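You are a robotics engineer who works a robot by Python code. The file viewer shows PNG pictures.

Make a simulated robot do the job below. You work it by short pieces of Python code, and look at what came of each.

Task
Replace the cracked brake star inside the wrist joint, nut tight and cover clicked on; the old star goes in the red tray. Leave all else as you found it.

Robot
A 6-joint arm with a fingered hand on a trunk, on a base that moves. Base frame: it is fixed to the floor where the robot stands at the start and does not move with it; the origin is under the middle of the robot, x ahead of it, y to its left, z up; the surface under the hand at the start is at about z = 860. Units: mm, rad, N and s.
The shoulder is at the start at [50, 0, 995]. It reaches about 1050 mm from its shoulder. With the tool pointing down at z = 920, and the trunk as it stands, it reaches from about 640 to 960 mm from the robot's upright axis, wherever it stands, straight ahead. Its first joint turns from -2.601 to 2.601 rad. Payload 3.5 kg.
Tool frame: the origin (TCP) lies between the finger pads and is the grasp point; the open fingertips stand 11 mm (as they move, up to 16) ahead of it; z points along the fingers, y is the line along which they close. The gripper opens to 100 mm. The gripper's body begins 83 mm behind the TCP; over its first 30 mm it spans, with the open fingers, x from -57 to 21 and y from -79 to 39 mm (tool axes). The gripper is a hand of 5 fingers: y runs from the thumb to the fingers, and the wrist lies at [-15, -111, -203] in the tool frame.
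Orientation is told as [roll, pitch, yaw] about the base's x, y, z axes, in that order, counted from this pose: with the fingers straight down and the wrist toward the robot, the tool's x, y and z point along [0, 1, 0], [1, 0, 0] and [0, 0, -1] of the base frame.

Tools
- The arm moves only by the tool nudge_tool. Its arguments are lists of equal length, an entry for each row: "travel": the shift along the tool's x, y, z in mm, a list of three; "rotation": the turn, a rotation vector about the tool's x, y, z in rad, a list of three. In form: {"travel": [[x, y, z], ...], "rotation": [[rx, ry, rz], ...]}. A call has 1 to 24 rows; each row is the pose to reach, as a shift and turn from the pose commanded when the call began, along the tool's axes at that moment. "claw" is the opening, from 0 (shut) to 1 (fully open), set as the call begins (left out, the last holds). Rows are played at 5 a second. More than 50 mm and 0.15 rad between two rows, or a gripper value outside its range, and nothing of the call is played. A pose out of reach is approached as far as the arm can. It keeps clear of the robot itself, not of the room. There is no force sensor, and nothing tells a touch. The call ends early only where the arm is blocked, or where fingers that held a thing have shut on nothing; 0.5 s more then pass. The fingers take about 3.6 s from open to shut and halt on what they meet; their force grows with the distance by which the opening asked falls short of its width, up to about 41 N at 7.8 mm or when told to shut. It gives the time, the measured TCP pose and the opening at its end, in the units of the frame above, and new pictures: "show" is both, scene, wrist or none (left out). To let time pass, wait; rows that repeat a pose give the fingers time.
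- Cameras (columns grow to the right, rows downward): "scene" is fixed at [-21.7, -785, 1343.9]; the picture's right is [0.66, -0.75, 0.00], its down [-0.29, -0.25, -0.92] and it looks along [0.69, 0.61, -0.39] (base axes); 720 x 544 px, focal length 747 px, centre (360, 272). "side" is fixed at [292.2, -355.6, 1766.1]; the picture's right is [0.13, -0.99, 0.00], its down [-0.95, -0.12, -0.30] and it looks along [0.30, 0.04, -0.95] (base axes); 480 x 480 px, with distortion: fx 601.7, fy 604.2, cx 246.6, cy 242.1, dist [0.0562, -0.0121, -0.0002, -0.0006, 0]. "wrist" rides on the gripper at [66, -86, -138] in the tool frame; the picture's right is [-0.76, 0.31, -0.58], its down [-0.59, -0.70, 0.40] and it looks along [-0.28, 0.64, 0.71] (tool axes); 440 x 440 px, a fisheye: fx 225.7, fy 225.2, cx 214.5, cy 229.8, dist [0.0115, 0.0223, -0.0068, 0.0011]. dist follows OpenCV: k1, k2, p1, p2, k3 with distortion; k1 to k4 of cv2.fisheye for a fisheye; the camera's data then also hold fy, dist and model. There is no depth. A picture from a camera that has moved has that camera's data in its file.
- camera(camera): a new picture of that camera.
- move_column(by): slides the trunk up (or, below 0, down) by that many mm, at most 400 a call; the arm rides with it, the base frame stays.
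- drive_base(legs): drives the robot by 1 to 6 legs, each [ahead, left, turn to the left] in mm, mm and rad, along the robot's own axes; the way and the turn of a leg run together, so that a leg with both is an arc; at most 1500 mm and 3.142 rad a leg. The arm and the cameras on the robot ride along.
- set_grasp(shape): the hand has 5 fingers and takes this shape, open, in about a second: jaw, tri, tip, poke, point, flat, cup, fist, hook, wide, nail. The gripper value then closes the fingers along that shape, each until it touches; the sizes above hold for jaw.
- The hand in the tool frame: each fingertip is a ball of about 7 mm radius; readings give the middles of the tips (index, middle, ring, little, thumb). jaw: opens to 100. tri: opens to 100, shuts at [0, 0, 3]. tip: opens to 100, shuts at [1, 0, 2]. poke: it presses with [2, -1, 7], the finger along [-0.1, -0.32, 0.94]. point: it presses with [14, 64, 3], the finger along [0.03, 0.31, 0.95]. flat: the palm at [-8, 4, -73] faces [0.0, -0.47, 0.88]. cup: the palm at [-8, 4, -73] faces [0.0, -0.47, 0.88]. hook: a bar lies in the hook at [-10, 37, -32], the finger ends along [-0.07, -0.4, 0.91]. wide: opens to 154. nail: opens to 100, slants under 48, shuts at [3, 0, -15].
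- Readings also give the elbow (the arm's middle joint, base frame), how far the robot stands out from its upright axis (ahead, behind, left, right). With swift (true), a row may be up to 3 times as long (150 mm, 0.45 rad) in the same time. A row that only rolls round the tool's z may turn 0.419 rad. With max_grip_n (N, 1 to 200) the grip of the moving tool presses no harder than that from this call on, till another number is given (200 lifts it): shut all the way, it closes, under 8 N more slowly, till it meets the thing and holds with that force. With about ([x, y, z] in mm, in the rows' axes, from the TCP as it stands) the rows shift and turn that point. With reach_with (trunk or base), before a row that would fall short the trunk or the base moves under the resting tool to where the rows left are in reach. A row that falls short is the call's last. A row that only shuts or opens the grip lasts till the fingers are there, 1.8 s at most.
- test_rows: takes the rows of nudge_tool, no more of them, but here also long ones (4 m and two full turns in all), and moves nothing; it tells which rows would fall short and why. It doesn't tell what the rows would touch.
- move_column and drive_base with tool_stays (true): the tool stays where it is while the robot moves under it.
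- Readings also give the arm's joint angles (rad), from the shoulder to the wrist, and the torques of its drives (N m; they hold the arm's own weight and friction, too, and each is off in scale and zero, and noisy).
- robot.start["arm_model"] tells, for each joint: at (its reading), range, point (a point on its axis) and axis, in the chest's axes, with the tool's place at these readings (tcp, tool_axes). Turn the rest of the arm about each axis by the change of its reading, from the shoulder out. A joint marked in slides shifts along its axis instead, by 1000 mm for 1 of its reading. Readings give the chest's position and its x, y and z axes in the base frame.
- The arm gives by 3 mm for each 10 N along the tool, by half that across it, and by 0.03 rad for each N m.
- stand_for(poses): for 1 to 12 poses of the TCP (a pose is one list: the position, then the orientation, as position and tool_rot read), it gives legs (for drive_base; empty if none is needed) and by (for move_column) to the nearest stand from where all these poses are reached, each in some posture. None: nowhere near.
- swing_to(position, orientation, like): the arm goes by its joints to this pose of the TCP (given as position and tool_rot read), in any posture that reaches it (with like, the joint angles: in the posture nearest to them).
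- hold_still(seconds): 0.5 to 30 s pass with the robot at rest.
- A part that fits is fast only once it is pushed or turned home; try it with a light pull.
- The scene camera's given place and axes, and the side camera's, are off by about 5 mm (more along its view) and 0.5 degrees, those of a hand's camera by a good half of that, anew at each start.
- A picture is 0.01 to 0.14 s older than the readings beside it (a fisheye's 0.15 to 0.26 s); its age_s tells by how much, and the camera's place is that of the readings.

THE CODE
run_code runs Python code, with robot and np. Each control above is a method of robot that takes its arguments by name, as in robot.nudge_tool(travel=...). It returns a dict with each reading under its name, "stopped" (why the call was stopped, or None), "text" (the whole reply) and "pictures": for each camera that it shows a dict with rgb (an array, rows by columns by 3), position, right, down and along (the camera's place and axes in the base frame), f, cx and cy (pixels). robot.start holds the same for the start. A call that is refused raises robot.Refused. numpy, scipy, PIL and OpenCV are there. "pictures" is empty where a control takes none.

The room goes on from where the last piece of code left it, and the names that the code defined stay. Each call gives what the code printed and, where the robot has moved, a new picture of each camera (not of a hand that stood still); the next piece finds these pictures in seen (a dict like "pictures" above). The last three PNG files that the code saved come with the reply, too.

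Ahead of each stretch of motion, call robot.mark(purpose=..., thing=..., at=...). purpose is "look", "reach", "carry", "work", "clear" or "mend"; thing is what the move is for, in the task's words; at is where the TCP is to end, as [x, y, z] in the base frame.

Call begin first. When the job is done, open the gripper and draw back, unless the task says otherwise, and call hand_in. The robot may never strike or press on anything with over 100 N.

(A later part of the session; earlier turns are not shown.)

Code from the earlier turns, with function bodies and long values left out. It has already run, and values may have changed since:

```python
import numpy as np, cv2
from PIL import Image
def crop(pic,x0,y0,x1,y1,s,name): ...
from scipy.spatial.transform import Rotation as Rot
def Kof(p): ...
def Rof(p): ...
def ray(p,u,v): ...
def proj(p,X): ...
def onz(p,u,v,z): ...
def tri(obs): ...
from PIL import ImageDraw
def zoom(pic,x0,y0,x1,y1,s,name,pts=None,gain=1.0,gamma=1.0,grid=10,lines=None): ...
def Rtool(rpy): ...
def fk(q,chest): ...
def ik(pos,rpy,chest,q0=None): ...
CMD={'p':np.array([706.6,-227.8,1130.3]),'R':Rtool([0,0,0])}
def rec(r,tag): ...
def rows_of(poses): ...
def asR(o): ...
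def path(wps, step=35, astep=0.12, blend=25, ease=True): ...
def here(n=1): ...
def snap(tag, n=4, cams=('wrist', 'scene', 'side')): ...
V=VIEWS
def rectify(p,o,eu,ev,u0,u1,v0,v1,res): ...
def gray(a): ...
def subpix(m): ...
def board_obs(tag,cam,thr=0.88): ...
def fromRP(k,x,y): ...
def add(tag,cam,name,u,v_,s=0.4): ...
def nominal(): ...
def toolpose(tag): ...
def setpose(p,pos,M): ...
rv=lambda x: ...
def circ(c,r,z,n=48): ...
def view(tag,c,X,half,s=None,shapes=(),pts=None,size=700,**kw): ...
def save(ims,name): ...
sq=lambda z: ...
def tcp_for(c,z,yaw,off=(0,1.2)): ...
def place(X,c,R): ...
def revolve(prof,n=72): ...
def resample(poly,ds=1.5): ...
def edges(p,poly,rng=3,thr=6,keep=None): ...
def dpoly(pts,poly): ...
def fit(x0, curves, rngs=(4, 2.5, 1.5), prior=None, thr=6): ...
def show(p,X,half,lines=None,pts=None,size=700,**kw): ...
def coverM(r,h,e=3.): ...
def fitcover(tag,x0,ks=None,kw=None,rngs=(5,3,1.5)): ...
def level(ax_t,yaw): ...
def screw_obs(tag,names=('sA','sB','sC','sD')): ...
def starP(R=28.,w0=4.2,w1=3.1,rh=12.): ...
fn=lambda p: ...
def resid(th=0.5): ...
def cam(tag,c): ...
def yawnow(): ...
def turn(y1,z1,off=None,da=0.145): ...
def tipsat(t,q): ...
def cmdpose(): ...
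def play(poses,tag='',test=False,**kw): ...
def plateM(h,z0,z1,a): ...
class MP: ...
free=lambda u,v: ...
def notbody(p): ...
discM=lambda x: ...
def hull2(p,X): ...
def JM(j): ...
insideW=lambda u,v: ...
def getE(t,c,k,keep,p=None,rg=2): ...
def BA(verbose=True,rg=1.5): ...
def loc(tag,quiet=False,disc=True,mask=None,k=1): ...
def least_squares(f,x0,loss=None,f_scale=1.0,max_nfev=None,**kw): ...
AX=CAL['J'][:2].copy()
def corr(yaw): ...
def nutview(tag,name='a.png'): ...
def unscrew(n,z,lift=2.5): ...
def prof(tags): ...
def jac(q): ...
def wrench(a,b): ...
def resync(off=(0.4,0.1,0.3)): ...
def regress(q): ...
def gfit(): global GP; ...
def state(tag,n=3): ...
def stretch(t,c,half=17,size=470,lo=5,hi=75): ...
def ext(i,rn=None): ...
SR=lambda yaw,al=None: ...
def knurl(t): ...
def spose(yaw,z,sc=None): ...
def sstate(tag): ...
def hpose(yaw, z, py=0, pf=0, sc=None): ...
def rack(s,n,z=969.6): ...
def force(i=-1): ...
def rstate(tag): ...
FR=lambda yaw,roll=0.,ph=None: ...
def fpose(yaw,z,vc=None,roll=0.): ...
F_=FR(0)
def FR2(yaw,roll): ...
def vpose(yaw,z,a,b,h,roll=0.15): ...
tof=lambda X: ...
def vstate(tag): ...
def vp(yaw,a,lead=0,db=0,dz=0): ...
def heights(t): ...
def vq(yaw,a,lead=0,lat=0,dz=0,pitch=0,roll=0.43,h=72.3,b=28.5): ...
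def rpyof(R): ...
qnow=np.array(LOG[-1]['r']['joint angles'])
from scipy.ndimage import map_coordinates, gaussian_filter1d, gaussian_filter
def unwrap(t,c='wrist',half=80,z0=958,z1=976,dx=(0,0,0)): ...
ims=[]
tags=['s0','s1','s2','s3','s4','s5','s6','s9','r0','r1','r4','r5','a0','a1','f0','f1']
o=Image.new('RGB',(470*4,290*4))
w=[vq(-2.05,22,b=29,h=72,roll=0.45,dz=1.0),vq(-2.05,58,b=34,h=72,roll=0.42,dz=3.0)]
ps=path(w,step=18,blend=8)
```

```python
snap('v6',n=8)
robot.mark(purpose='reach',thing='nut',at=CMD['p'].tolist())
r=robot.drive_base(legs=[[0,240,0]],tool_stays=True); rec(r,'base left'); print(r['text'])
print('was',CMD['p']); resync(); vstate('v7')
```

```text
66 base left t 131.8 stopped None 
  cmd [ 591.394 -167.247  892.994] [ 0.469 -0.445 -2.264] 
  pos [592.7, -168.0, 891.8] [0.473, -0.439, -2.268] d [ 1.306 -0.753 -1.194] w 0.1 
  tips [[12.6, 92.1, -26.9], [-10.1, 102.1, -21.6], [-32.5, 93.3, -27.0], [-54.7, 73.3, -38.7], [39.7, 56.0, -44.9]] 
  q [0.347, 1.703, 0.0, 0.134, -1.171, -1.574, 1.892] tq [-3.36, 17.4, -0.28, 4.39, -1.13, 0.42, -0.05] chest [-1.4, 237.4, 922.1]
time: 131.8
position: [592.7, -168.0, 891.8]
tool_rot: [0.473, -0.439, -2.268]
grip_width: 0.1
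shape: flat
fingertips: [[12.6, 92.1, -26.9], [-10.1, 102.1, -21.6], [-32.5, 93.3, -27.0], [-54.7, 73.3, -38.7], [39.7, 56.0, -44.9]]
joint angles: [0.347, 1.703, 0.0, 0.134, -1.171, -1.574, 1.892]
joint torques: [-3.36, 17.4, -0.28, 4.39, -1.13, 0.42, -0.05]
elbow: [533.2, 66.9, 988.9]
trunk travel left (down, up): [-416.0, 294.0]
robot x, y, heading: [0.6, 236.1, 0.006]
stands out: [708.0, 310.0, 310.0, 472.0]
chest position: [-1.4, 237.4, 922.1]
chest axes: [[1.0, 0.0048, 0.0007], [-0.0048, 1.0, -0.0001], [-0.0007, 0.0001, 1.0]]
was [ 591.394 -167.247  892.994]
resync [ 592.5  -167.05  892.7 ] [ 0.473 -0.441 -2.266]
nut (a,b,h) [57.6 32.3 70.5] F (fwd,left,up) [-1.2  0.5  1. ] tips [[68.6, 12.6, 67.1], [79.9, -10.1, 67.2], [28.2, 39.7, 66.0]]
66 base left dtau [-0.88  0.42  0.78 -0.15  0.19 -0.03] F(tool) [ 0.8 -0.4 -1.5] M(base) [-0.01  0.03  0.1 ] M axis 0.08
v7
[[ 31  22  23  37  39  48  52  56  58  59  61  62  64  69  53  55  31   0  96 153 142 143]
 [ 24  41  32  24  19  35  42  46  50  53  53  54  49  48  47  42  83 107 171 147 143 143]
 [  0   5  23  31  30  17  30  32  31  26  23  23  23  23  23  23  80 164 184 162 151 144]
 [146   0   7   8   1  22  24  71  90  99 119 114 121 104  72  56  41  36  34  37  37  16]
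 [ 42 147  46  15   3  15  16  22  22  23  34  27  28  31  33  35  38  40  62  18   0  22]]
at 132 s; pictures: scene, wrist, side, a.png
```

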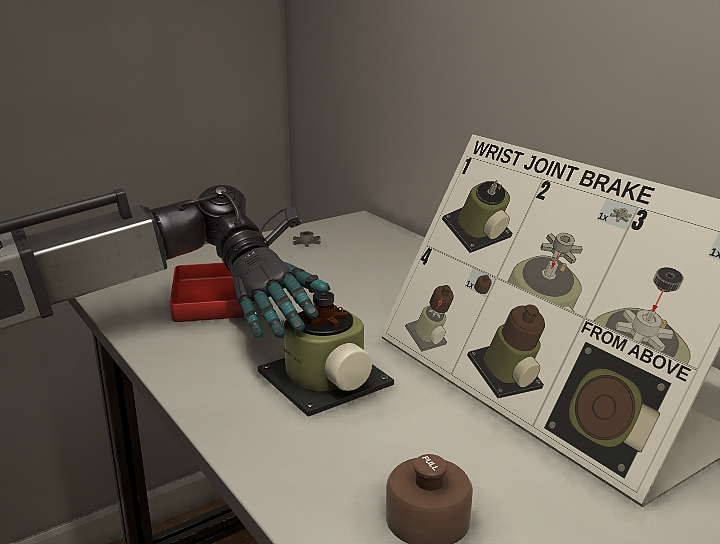

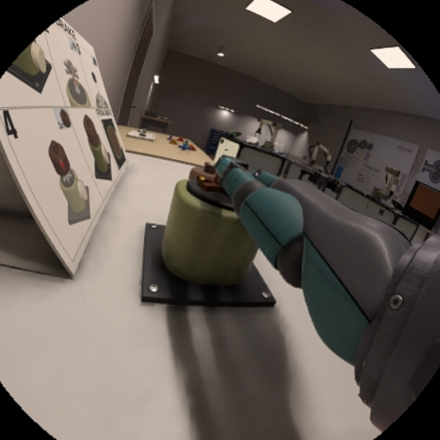

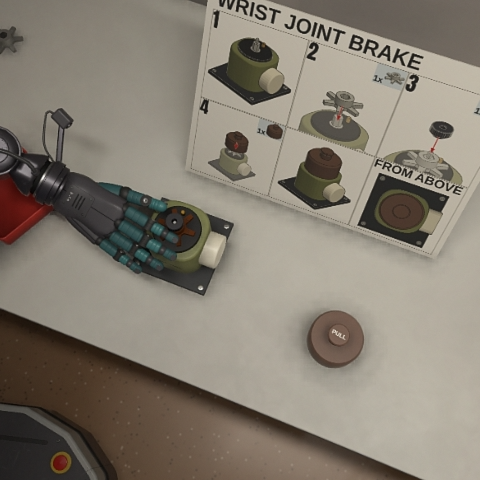

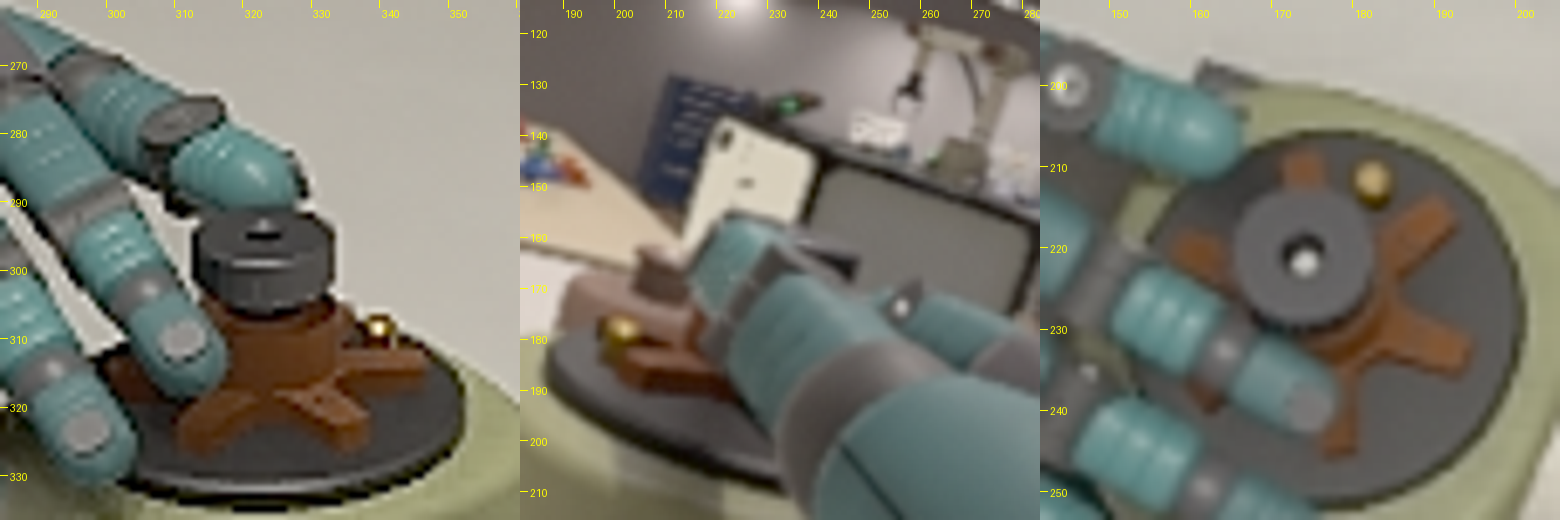

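```python
K=[(-2.08,46,0,29,70.6,0.38,0.0),(-2.14,36,3,29.2,72.0,0.40,0.02),(-2.21,27,5,29.4,73.2,0.43,0.04),(-2.28,19,8,29,73.4,0.44,0.06),(-2.35,13,11,28.8,73.5,0.45,0.08),(-2.42,10,13,28.5,73.5,0.45,0.09)]
ps=[vq(y,a,lead=l,b=b,h=h,roll=ro,pitch=pi_) for y,a,l,b,h,ro,pi_ in K]
robot.mark(purpose='reach',thing='nut',at=ps[-1][0].tolist())
r=play(ps+[ps[-1]],'V in')
def heights(t):
    p,R=toolpose(t); tp=np.array(V[t]['r']['fingertips']); W_=lambda abh:p+R@F_.T@np.array(abh,float)
    a=(F_@R.T@(np.array([*AX,969.3])-p))[0]; tt=p+R@tp[4]; cm=W_([-70,9,68]); ii=W_([a,11.2,83.3-0.04*a])
    print('thumb contact z %.1f index z %.1f r %.1f'%((cm+(a+62)/92*(tt-cm))[2],ii[2],np.linalg.norm(ii[:2]-AX)),'hand roll,pitch,yaw',Rot.from_matrix(R@F_.T).as_euler('xyz').round(3))
vstate('v8'); heights('v8')
```

```text
67 V in t 133.6 stopped None 
  cmd [ 573.334 -221.57   892.237] [ 0.479 -0.35  -2.64 ] 
  pos [577.7, -217.8, 894.2] [0.485, -0.392, -2.639] d [4.366 3.77  1.963] w 0.1 
  tips [[10.4, 93.7, -28.3], [-10.1, 102.1, -21.6], [-32.5, 93.3, -27.0], [-54.7, 73.3, -38.7], [54.0, 49.2, -44.1]] 
  q [0.428, 1.7, 0.0, 0.209, -1.152, -1.826, 2.04] tq [9.72, 19.16, -0.48, -5.9, -1.92, -1.4, 0.46] chest [0.7, 239.0, 920.2]
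nut (a,b,h) [ 6.2 26.9 71.2] F (fwd,left,up) [17.6 -1.8 -2.2] tips [[69.3, 10.4, 69.1], [79.9, -10.1, 67.2], [22.6, 54.0, 62.1]]
67 V in dtau [12.2   0.44 -9.43 -0.98 -1.49  0.48] F(tool) [-1.9 13.4 10.3] M(base) [ 0.   -0.2  -0.71] M axis -0.81
v8
[[ 61  21  55   1   8  31  33  19  23  25  32  49  56  63  53  59  67  63  69  78  71  54]
 [ 63  48  28  30  18  21  20  16  17  19  33  43  52  57  59  63  73  63  72  68  45  50]
 [ 61  58  36  18  10  11  22  25  30  31  27  23  22  20  18  32  28  60  72  45  50  50]
 [ 64  63  23   0   5  18  28  72  92  98 118 137 120 105  78  54  34  22  19  19  19   8]
 [ 37  38  48  59   0  11  12  17  18  19  30  24  26  27  29  30  32  31  46   9   0 123]]
thumb contact z 969.5 index z 973.2 r 19.3 hand roll,pitch,yaw [ 0.446  0.048 -2.417]
at 134 s; pictures: scene, wrist, side, a.png
```

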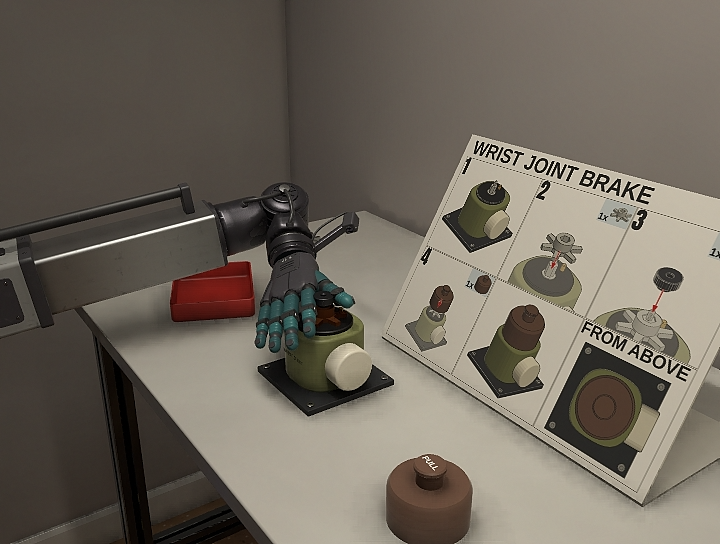

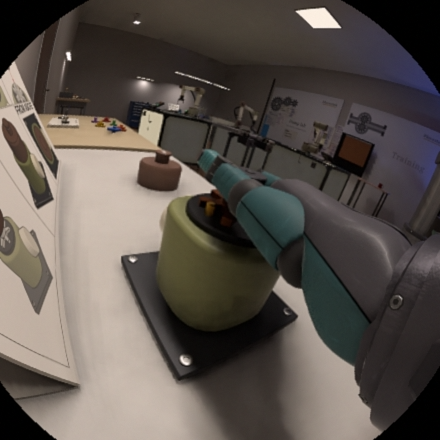

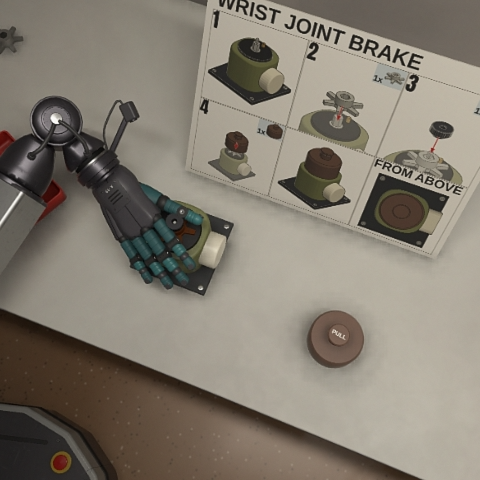

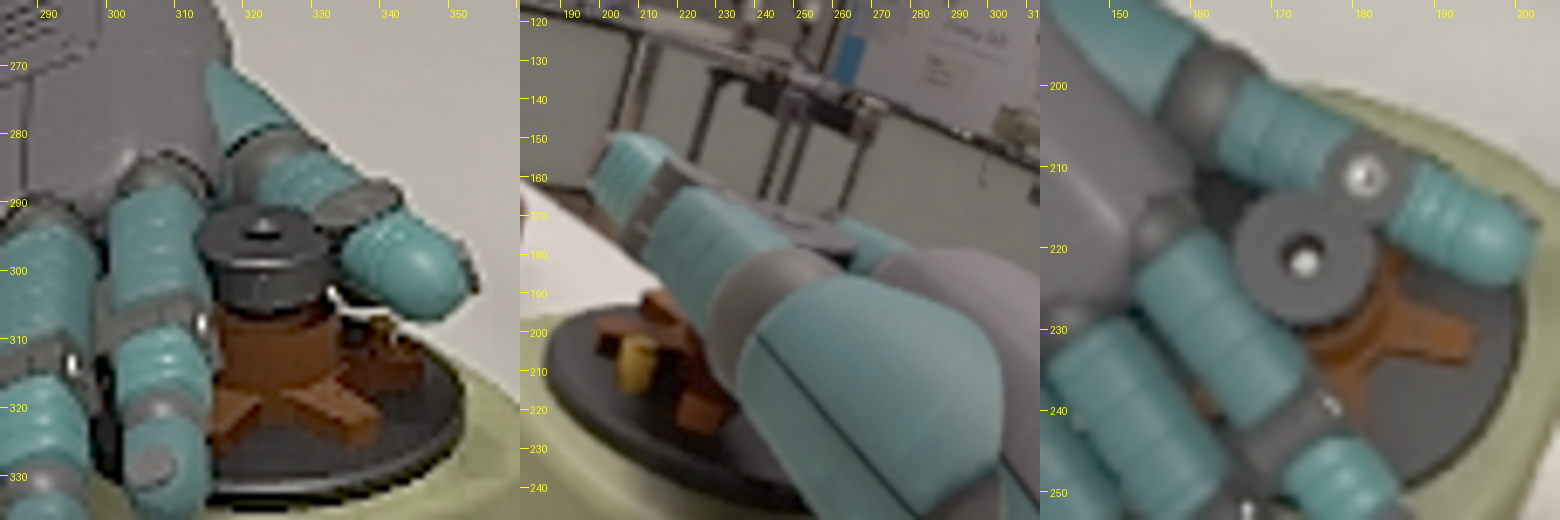

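```python
print([(t,int(gray(V[t]['scene']['rgb'])[299,323])) for t in list(V.keys())[7:] if 'scene' in V[t]])
def vs(y,lat,dz=-2.5,lead=13): return vq(y,10,lead=lead,lat=lat,dz=dz,b=28.5,h=73.5,roll=0.45-0.0042*lat,pitch=0.09)
ps=[vs(-2.36,1),vs(-2.29,3),vs(-2.22,7),vs(-2.15,11),vs(-2.08,14)]
robot.mark(purpose='work',thing='nut',at=ps[-1][0].tolist())
r=play(ps+[ps[-1]],'V turn')
vstate('v9'); heights('v9')
```

```text
[('over_nut', 64), ('nut_grip', 27), ('un1', 11), ('un2', 55), ('g3', 26), ('un3', 52), ('g4o', 0), ('g4', 36), ('t4', 49), ('l1', 51), ('l2', 46), ('l3', 46), ('m1', 23), ('m2', 29), ('s0', 113), ('s1', 114), ('s2', 114), ('s3', 115), ('s4', 114), ('s5', 115), ('s6', 114), ('s7', 114), ('s8', 137), ('s9', 114), ('s10', 121), ('r0', 113), ('r1', 117), ('r2', 116), ('r3', 116), ('r4', 115), ('r5', 116), ('a0', 115), ('a1', 115), ('f0', 114), ('f1', 96), ('v0', 116), ('v1', 118), ('v2', 139), ('v2b', 139), ('v3', 55), ('v3b', 55), ('v4', 139), ('v5', 115), ('v5b', 115), ('v6', 114), ('v7', 113), ('v8', 136)]
68 V turn t 135.3 stopped None 
  cmd [ 581.808 -223.604  889.504] [ 0.418 -0.362 -2.273] 
  pos [578.6, -215.0, 893.4] [0.493, -0.402, -2.323] d [-3.208  8.604  3.896] w 93.2 
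  tips [[5.7, 93.4, -29.5], [-10.1, 102.1, -21.6], [-32.5, 93.3, -27.0], [-54.7, 73.3, -38.7], [47.9, 52.1, -43.9]] 
  q [0.433, 1.707, 0.0, 0.148, -1.134, -1.532, 1.901] tq [10.71, 18.19, -0.56, 29.65, -2.28, 4.7, -0.89] chest [-2.1, 242.0, 920.3]
nut (a,b,h) [ 6.9 25.4 72.3] F (fwd,left,up) [26.2 26.8 -2.2] tips [[68.5, 5.7, 70.0], [79.9, -10.1, 67.2], [25.3, 47.9, 63.3]]
68 V turn dtau [13.19  0.75 25.93 -1.32  4.44 -0.87] F(tool) [19.7 17.  26.2] M(base) [0.25 0.35 2.44] M axis 1.96
v9
[[  5  29  23  27  27  38  52  55  59  73  54  61  63  82  64  71  79  80  40  47  48  64]
 [  6  21  19  21  21  35  42  48  64  61  61  62  72  72  72  77  86  55  47  51  54  69]
 [ 58   5  12  15  15  32  33  32  20  20  20  18  18  16  14  34  41  50  50  51  52  40]
 [ 77  75  75  72  48   3  28  76  90  99 120 118 115 108  69  54  42  23  21  21  23  14]
 [ 63  50  48  45  49  56  73  40   6  14  18  20  21  24  25  28  29  31  45  12   0   0]]
thumb contact z 968.0 index z 972.8 r 17.4 hand roll,pitch,yaw [ 0.451  0.036 -2.098]
at 135 s; pictures: scene, wrist, side, a.png
```

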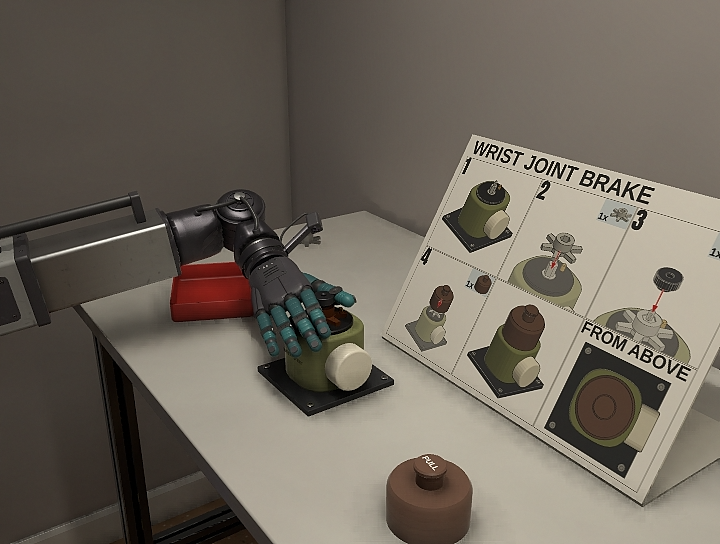

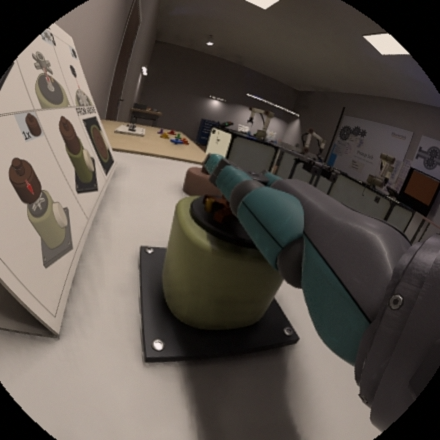

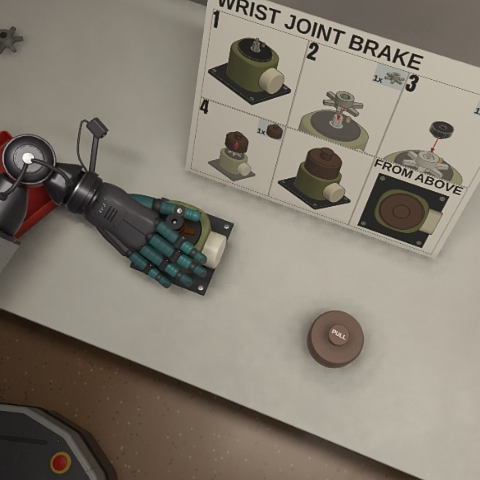

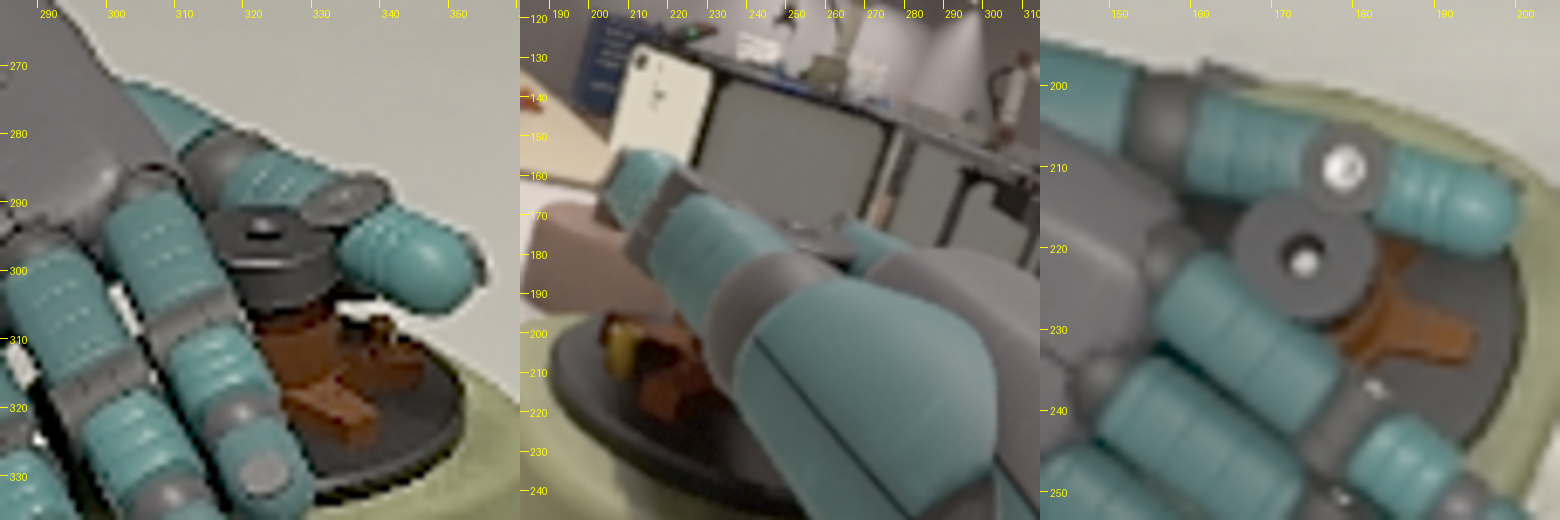

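```python
def vs(y,lat,lead,dz=-3.5): return vq(y,10,lead=lead,lat=lat,dz=dz,b=28.5,h=73.5,roll=0.45-0.0042*lat,pitch=0.09+0.004*(lead-13))
ys=np.linspace(-2.08,-1.1,11)[1:]
ps=[vs(y,min(14+3*(k+1),22),min(13+2.5*(k+1),19)) for k,y in enumerate(ys)]
robot.mark(purpose='work',thing='nut',at=ps[-1][0].tolist())
r=play(ps,'V turn 2')
vstate('v10'); heights('v10')
```

```text
69 V turn 2 t 136.3 stopped stopped in row 3: the arm was blocked; the commanded pose is now the measured one 
  cmd [ 584.935 -210.04   888.923] [ 0.378 -0.345 -1.276] 
  pos [577.0, -213.7, 893.1] [0.531, -0.422, -2.209] d [-7.935 -3.66   4.177] w 0.1 
  tips [[15.9, 90.8, -26.0], [-10.1, 102.1, -21.6], [-32.5, 93.3, -27.0], [-54.7, 73.3, -38.7], [52.6, 49.4, -44.0]] 
  q [0.436, 1.702, 0.0, 0.117, -1.143, -1.396, 1.876] tq [-0.34, 18.04, -0.79, 15.83, -1.48, 2.13, -0.28] chest [-2.0, 237.9, 920.7]
nut (a,b,h) [ 8.3 28.2 71.5] F (fwd,left,up) [13.1  1.9  1. ] tips [[67.8, 15.9, 65.7], [79.9, -10.1, 67.2], [22.8, 52.6, 62.1]]
69 V turn 2 dtau [ 2.14  1.3  12.25 -0.53  1.81 -0.26] F(tool) [8.7 4.7 7.5] M(base) [0.06 0.2  0.78] M axis 0.63
v10
[[ 45  48  59  61  62  67  55  61  63  66  90  69  75  79  80  41  50  51  51  59  60  64]
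 [ 36  45  54  58  60  74  54  62  67  77  64  64  70  88  78  48  51  51  52  46  49  51]
 [ 27  40  46  49  54  61  42  33  18  18  18  18  17  15  13  64  62  56  54  55  57  61]
 [ 76  74  76  77  81  75  17  58  82 107 114 119 125 107  75  50  32  21  24  26  29   0]
 [ 78 100  71  58  55  46  46  53  66  74  86  94  76   4  16  21  25  28  47  11   0 138]]
thumb contact z 968.8 index z 971.6 r 20.4 hand roll,pitch,yaw [ 0.481  0.009 -1.968]
at 136 s; pictures: scene, wrist, side, a.png
```

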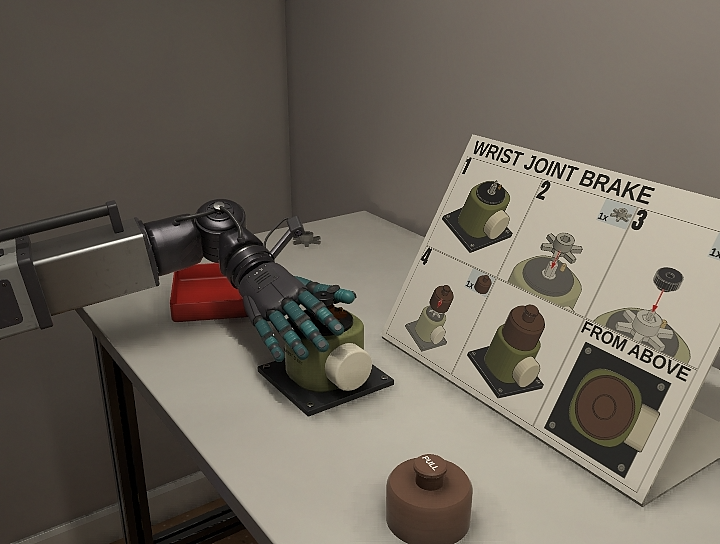

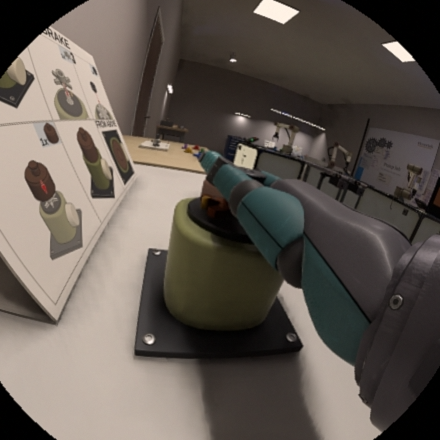

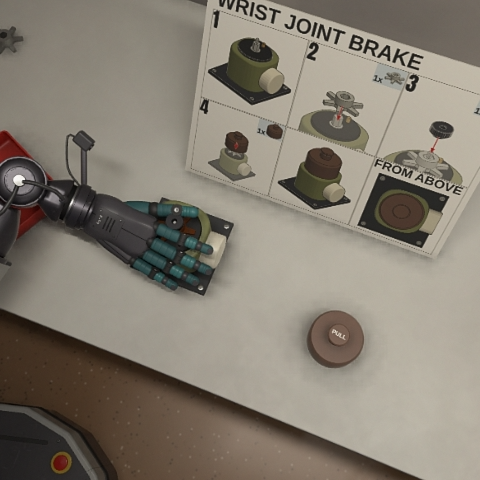

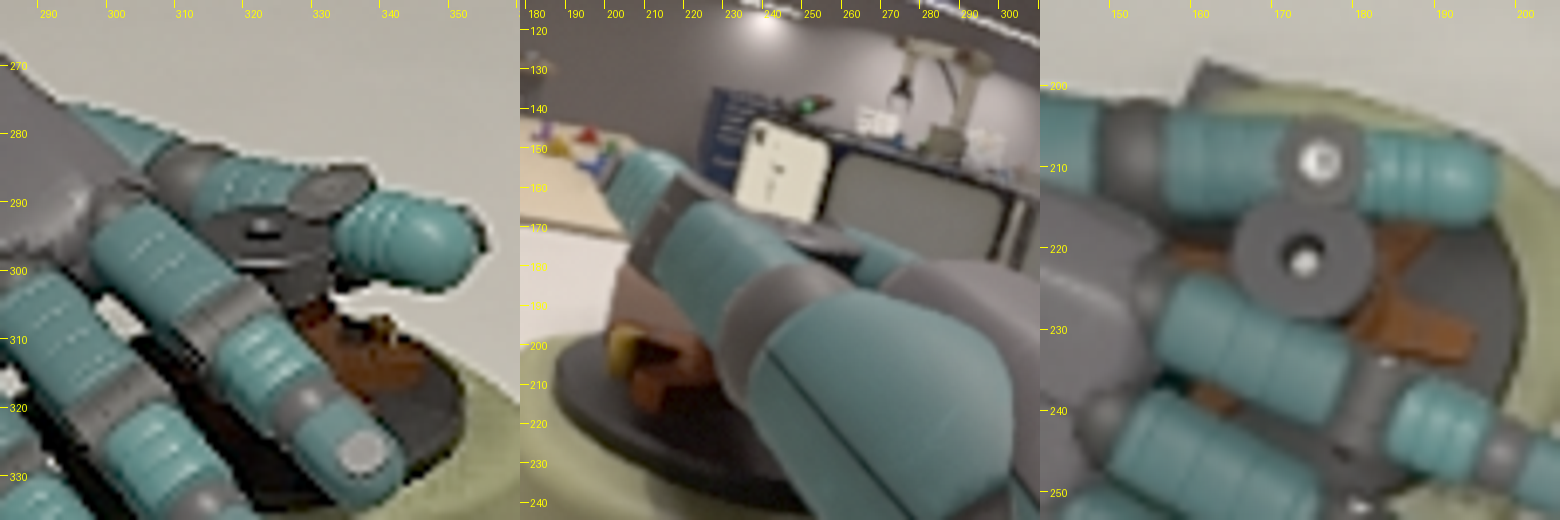

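```python
resync()
np.set_printoptions(linewidth=200)
for t in ('over_nut','s0','f0'):
    g=gray(V[t]['scene']['rgb']); print(t); print(g[288:310,310:337].round().astype(int))
save([view(t,'wrist',[*AX,963],20,gamma=0.45,size=480) for t in ['s0','s5','r1','f0']],'b.png')
```

```text
resync [ 579.2  -215.45  891.9 ] [ 0.49  -0.402 -2.184]
over_nut
[[141 141 140 141 141 141 141 140 140 140 139 139 139 138 138 137 138 149 176  75   7  21  18   8 130 162 147]
 [142 141 142 141 141 140 141 140 141 141 141 140 139 140 140 140 139 138 148 121  51 106 120 169 153 144 141]
 [144 142 143 142 142 143 142 144 150 158 168 175 178 178 178 177 175 165 160 158 158 152 147 143 140 140 141]
 [143 143 142 143 146 155 168 183 129  97  47   0   0   0   0   0   0  62  48 147 176 158 147 140 140 141 140]
 [142 142 142 149 169 129  66   0   0   1   4  11  13  13  15  15  10   5   0   0   0 101 157 156 143 142 141]
 [143 142 149 176  81   0   5  14  17  18  18  20  21  21  17  17  18  17  16  14   9   0   0 159 150 141 141]
 [143 145 167  63   0  15  20  20  20  17  26  18  10   1   0   0   8  19  17  18  18  16   1  19 170 144 141]
 [143 148 154   0  13  21  21  20  20  17  35   0   0   0   0   0  11  19  18  17  17  16   9   5 153 146 142]
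 [143 148 163   0  18  20  20  20  20  20  19  17  19  12  12  23  19  17  17  16  15  13  18   7 160 146 142]
 [143 148 162   3   7  19  22  19  20  20  19  19  19  18  17  18  17  17  15  14  11  28  27  25 157 147 143]
 [142 149 160   6  18  16  13  17  19  17  16  12  12  10   9  10  12  11  29  31  32  32  33  24 158 147 143]
 [143 149 160   3  22  20  21  19  22  37  43  52  67  65  67  56  34  26  33  24  23  22  33  15 159 147 143]
 [142 148 161   4  20  20  19  20  19  24  20  32  20  22  23  25  32  28  27  26  24  25  32  12 159 148 144]
 [144 148 155   4  20  20  19  19  21  21  24  24  26  28  29  29  28  28  27  29  21  25  30   5 155 148 144]
 [143 145 175   1  14  19  19  20  20  22  24  26  27  28  29  28  28  28  27  29  19  31  20  64 168 145 144]
 [143 143 157 176   8  18  19  19  21  22  24  26  26  28  28  28  28  28  26  29  19  33  11 156 161 145 145]
 [146 147 162 172   0  12  35  21  23  24  24  24  26  27  27  28  28  29  32  30  37  16   0 109 183 164 153]
 [167 186 137  81   0   2  16  13  10  23  36  30  30  29  50  32  41  29  19  26   4   9   2   0  80  73 149]
 [ 58   2   2   1   2   5   4  12   1   0   0  13  15  16  17   0   2   5   5  16  10  11   8   3  12   2 102]
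 [  1  11  15  17   4   5   5  12  18   8   4   1   1   1   2   6   6  10  15  14   9   9   6  20  21  11  10]
 [  2  10  16  20  16   7   4  10  12  16  19  19  17  18  19  20  19  17  14  12   7  17  24  24  23  21  10]
 [  7  15  11  20  15  19  14  12  11  10  12  14  14  14  14  15  13  14  16  15  30  26  24  21  23  25  14]]
s0
[[106 109 110 112 113 115 115 117 118 126 126 127 128 130 130 132 134 135 137 137 139 139 140 141 142 142 143]
 [ 96 100 100 101 102 102 112 115 118 127 125 127 128 130 132 133 136 136 138 137 138 139 140 140 141 142 142]
 [102 100 100  97 103 104 115 117 125 132 146 154 160 164 164 165 166 161 156 147 141 140 139 139 140 140 141]
 [ 97  96  98 100 104 114 122 146 104  84  42   1   2   2   1   1   0  60  46 159 173 159 148 140 140 140 140]
 [ 96 100  95 106 119  91  52   3   7  10  16  21  19  16  17  22  21  16   9   3   0 100 152 156 140 141 140]
 [ 76  77  78 106  58   6  16  24  25  24  25  22  38  94  45  29  26  26  25  23  18   6   0 160 145 137 137]
 [ 66  67  91  38  10  24  26  27  27  25  30  38  59  87  59  32  19  28  25  26  26  24  10  22 165 139 137]
 [ 66  64  72  13  23  27  27  26  27  26  37   0   0   0   0   0  18  27  26  25  26  26  19   9 144 138 136]
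 [ 60  60  73  14  25  27  27  27  26  26  27  25  27  22  21  32  29  26  26  26  25  24  25  10 150 139 135]
 [ 60  61  70  21  20  26  27  24  25  25  25  25  26  27  26  27  27  24  24  22  22  34  30  26 148 138 134]
 [ 58  59  68  25  21  24  33  39  32  19  15  13  12  11  11  12  18  17  41  40  39  26  35  26 144 137 134]
 [ 57  58  67  21  26  20  18  26  39  68  90  97 118 114 123 106  68  55  42  29  26  27  35  19 146 136 133]
 [ 57  57  66  24  24  22  21  18  17  17  14  24  14  16  18  20  32  28  30  32  27  28  36  16 145 137 132]
 [ 57  58  56  27  24  20  22  22  22  22  24  24  27  28  29  31  31  32  32  35  23  27  34  11 142 134 132]
 [ 57  58  64  23  24  20  22  22  21  23  25  26  28  28  30  31  32  32  32  34  23  36  23  59 150 131 130]
 [ 56  56  60  64  23  22  22  21  22  23  24  26  28  28  30  32  31  33  32  34  22  38  15 176 142 131 130]
 [ 55  57  60  71   2  19  22  24  24  24  24  26  27  29  30  31  31  34  37  36  39  18   0  92 161 146 136]
 [ 63  66  53  24  10  11  22  11  11  24  38  30  32  34  36  39  46  34  23  26   8  12   5   1  75  70 131]
 [ 30  15  22   7  10  12  13  20   2   0   0  11  13  17  19   0   1   7   9  19  13  14  11   5  36  14  87]
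 [ 10  26  28  19   8  11  13  18  20  10   4   1   1   1   1   4   7  14  20  20  13  12   8  20  40  12   3]
 [  9  18  28  23  20  15  11  15  17  20  23  24  22  22  20  25  24  23  19  17  11  20  25  25  25  23  16]
 [ 17  16  20  19  20  23  20  15  14  13  16  18  17  19  18  20  18  18  20  18  30  28  27  23  23  25  20]]
f0
[[ 96 105 114 120 121 121 125 125 128 130 131 133 135 136 138 139 139 141 142 142 142 142 143 143 144 143 143]
 [ 84  95  99  96  98  97 126 124 128 131 132 133 135 137 140 142 143 142 142 142 141 142 140 143 141 143 143]
 [ 83  91  91  92 101 101 131 128 134 142 152 162 167 172 170 175 173 168 162 153 146 144 142 142 142 143 143]
 [ 76  77  72  90 105 106 121 159 112  89  45   1   2   2   2   2   0  64  49 166 179 162 150 145 143 143 142]
 [ 74  74  70  92 118  90  51   4   7  12  19  23  21  18  20  24  22  16   9   5   0 102 150 158 146 143 143]
 [ 68  65  66  94  48  11  20  25  27  27  27  24  39  94  47  32  28  27  29  25  20   4  62 121 154 143 143]
 [ 65  65  76  38  17  27  30  28  29  28  30  39  57  88  55  34  22  30  28  28  28  24   6  46 170 145 143]
 [ 61  64  67  16  27  29  29  29  28  28  34   0   0   0   0   0  22  30  28  27  27  27  21   6 153 147 143]
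 [ 62  63  73  13  30  28  29  28  29  28  31  27  30  22  24  35  32  30  29  28  28  25  28  15 160 147 144]
 [ 61  63  71  24  21  29  30  27  27  28  29  28  30  29  28  29  28  28  27  25  25  36  35  18 160 146 143]
 [ 61  63  63  28  27  25  34  40  36  22  18  16  15  14  14  16  20  21  44  42  41  36  35  14 157 147 142]
 [ 61  63  63  21  26  22  10  27  28  70  90  95 118 114 123 106  72  56  28  32  30  32  32  12 157 145 140]
 [ 61  63  62  21  27  17  11  20  18  17  14  14  14  16  15  19  24  27  32  33  32  33  33  16 156 143 139]
 [ 61  64  60  33  24  18  19  22  22  24  26  26  28  29  30  28  32  31  32  32  32  33  28  10 151 140 138]
 [ 60  61  69  40  21  17  19  22  20  24  26  27  28  29  29  31  30  32  32  32  32  32  21  62 158 137 134]
 [ 60  60  63  62  37  18  19  22  22  25  26  26  27  29  30  30  30  31  31  31  32  34  22 187 146 136 135]
 [ 60  60  65  70   3  20  18  24  24  25  26  26  27  30  29  30  30  32  34  35  56  16   0  98 169 152 138]
 [ 60  64  64  21  10  13  16  11  12  26  40  32  31  32  32  52  37  34  15  12  11  10   5   1  67  79 149]
 [ 64  44  53  14  15  17  18  22   1   0   0  14  14  18  18   0   1   0   1  12  15  14  12   5  45  32  28]
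 [ 76  30  35  25  10  17  17  21  26   6   6   1   1   1   2   5   6  14  26  18  14  11   9  23  50  50  42]
 [ 12  16  15  24  21  14  14  19  21  23  26  28  23  24  23  26  25  21  16  14  10  21  37  28  50  34  16]
 [ 23  21  19  24  22  21  22  15  14  17  18  21  20  22  20  20  20  17  20  17  34  30  31  24  29  17  21]]
at 136 s; pictures: scene, wrist, side, b.png
```

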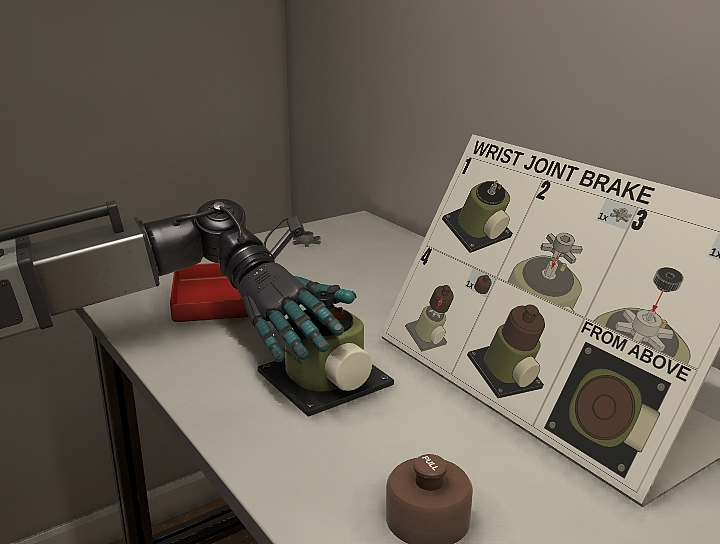

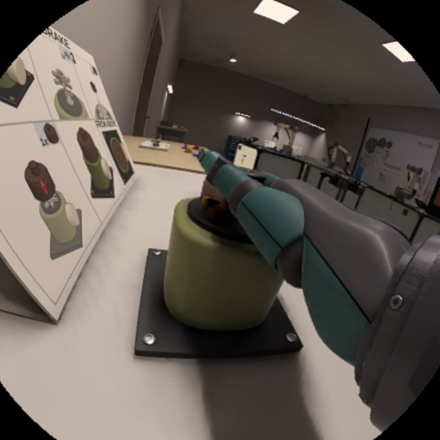

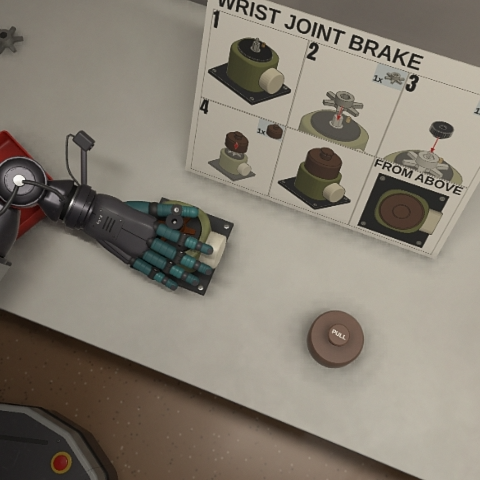

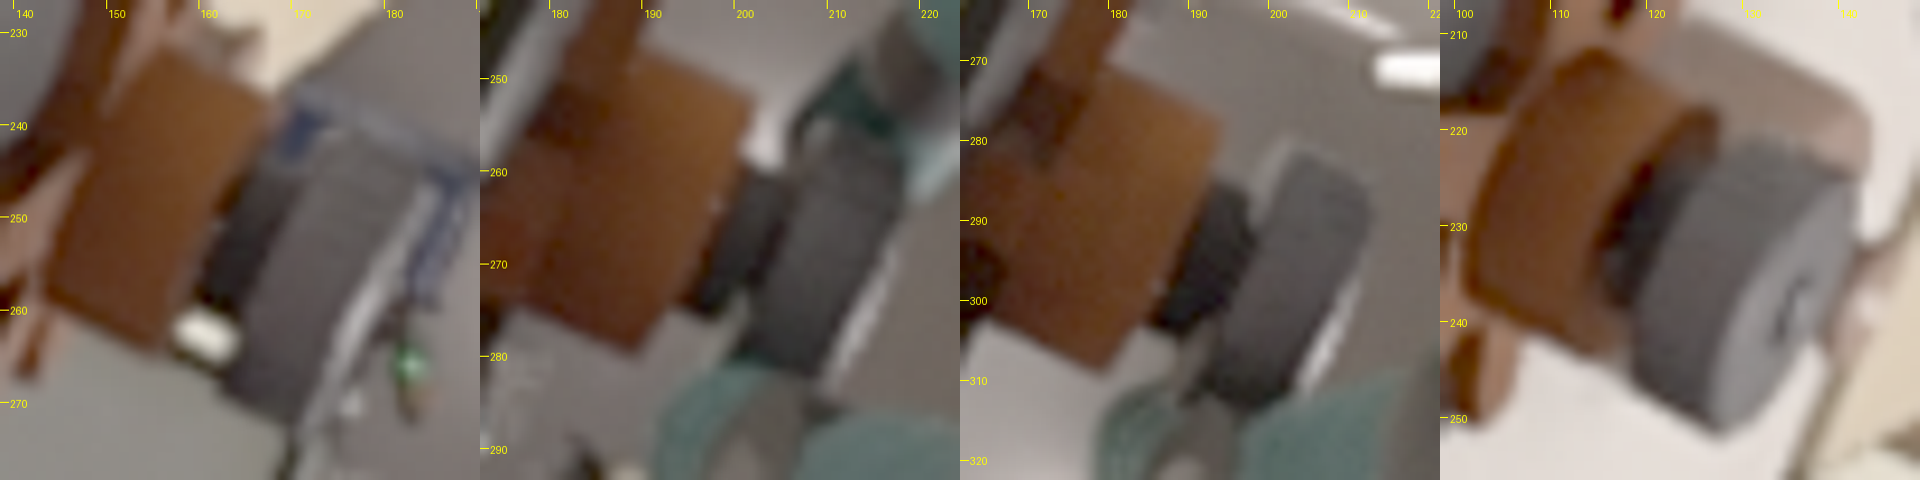

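```python
def vw(y,ac,lat=1,dz=-3,pitch=0.11,roll=0.46): return vq(y,0,lead=-ac,lat=lat,dz=dz,b=27.5,h=73.5,roll=roll,pitch=pitch)
print((F_@CMD['R'].T@(np.array([*AX,969.6])-CMD['p'])).round(1),Rot.from_matrix(CMD['R']@F_.T).as_euler('xyz'))
ps=[vw(y,ac,pitch=pi_) for y,ac,pi_ in [(-2.04,-4,0.06),(-2.14,-9,0.09),(-2.24,-11.5,0.10),(-2.34,-13.5,0.11),(-2.44,-15,0.11),(-2.54,-16.5,0.11)]]
robot.mark(purpose='work',thing='nut',at=ps[-1][0].tolist())
r=play(ps+[ps[-1]],'V seat')
if r['stopped']: resync()
vstate('v11'); heights('v11')
```

```text
[ 5.7 24.3 74.8] [ 0.449  0.038 -1.96 ]
70 V seat t 138.2 stopped None 
  cmd [ 564.698 -231.39   889.003] [ 0.485 -0.329 -2.763] 
  pos [573.9, -224.8, 893.8] [0.519, -0.388, -2.779] d [9.202 6.59  4.797] w 93.1 
  tips [[14.8, 90.2, -24.9], [-10.1, 102.1, -21.6], [-32.5, 93.3, -27.0], [-54.7, 73.3, -38.7], [50.8, 46.6, -37.1]] 
  q [0.445, 1.693, 0.0, 0.23, -1.159, -1.909, 2.119] tq [18.52, 14.91, -0.74, -12.23, -0.89, -1.79, -0.09] chest [-0.3, 240.5, 920.7]
nut (a,b,h) [-0.1 26.6 71.7] F (fwd,left,up) [ 30.6   1.3 -10.9] tips [[67.8, 14.8, 64.5], [79.9, -10.1, 67.2], [23.6, 50.8, 54.7]]
70 V seat dtau [ 21.01  -4.25 -15.57   0.03  -1.83  -0.07] F(tool) [-4.4 20.7 25.8] M(base) [ 0.13 -0.18 -0.04] M axis -0.31
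v11
[[ 47  39  40  28  12  44  43  36  40  59  51   0  40  44  40  47  56  64  70  68  63  56]
 [ 47  35  32  48   0  34  37  22  55  56  51  37  39  41  44  52  64  78  84  75  73  71]
 [ 70  53  24  35  29  23  26  29  25  22  22  24  24  23  21  29  28  68  80  81  77  76]
 [ 61  64  48   0   0  20  35  74  84  97 108 136 111 106  70  51  34  13  14   6   1  56]
 [ 62  59  54  41   5   6  13  15  18  25  23  28  27  27  25  24  26  21  16   9   7  20]]
thumb contact z 963.2 index z 972.5 r 19.1 hand roll,pitch,yaw [ 0.478  0.044 -2.542]
at 138 s; pictures: scene, wrist, side, a.png
```

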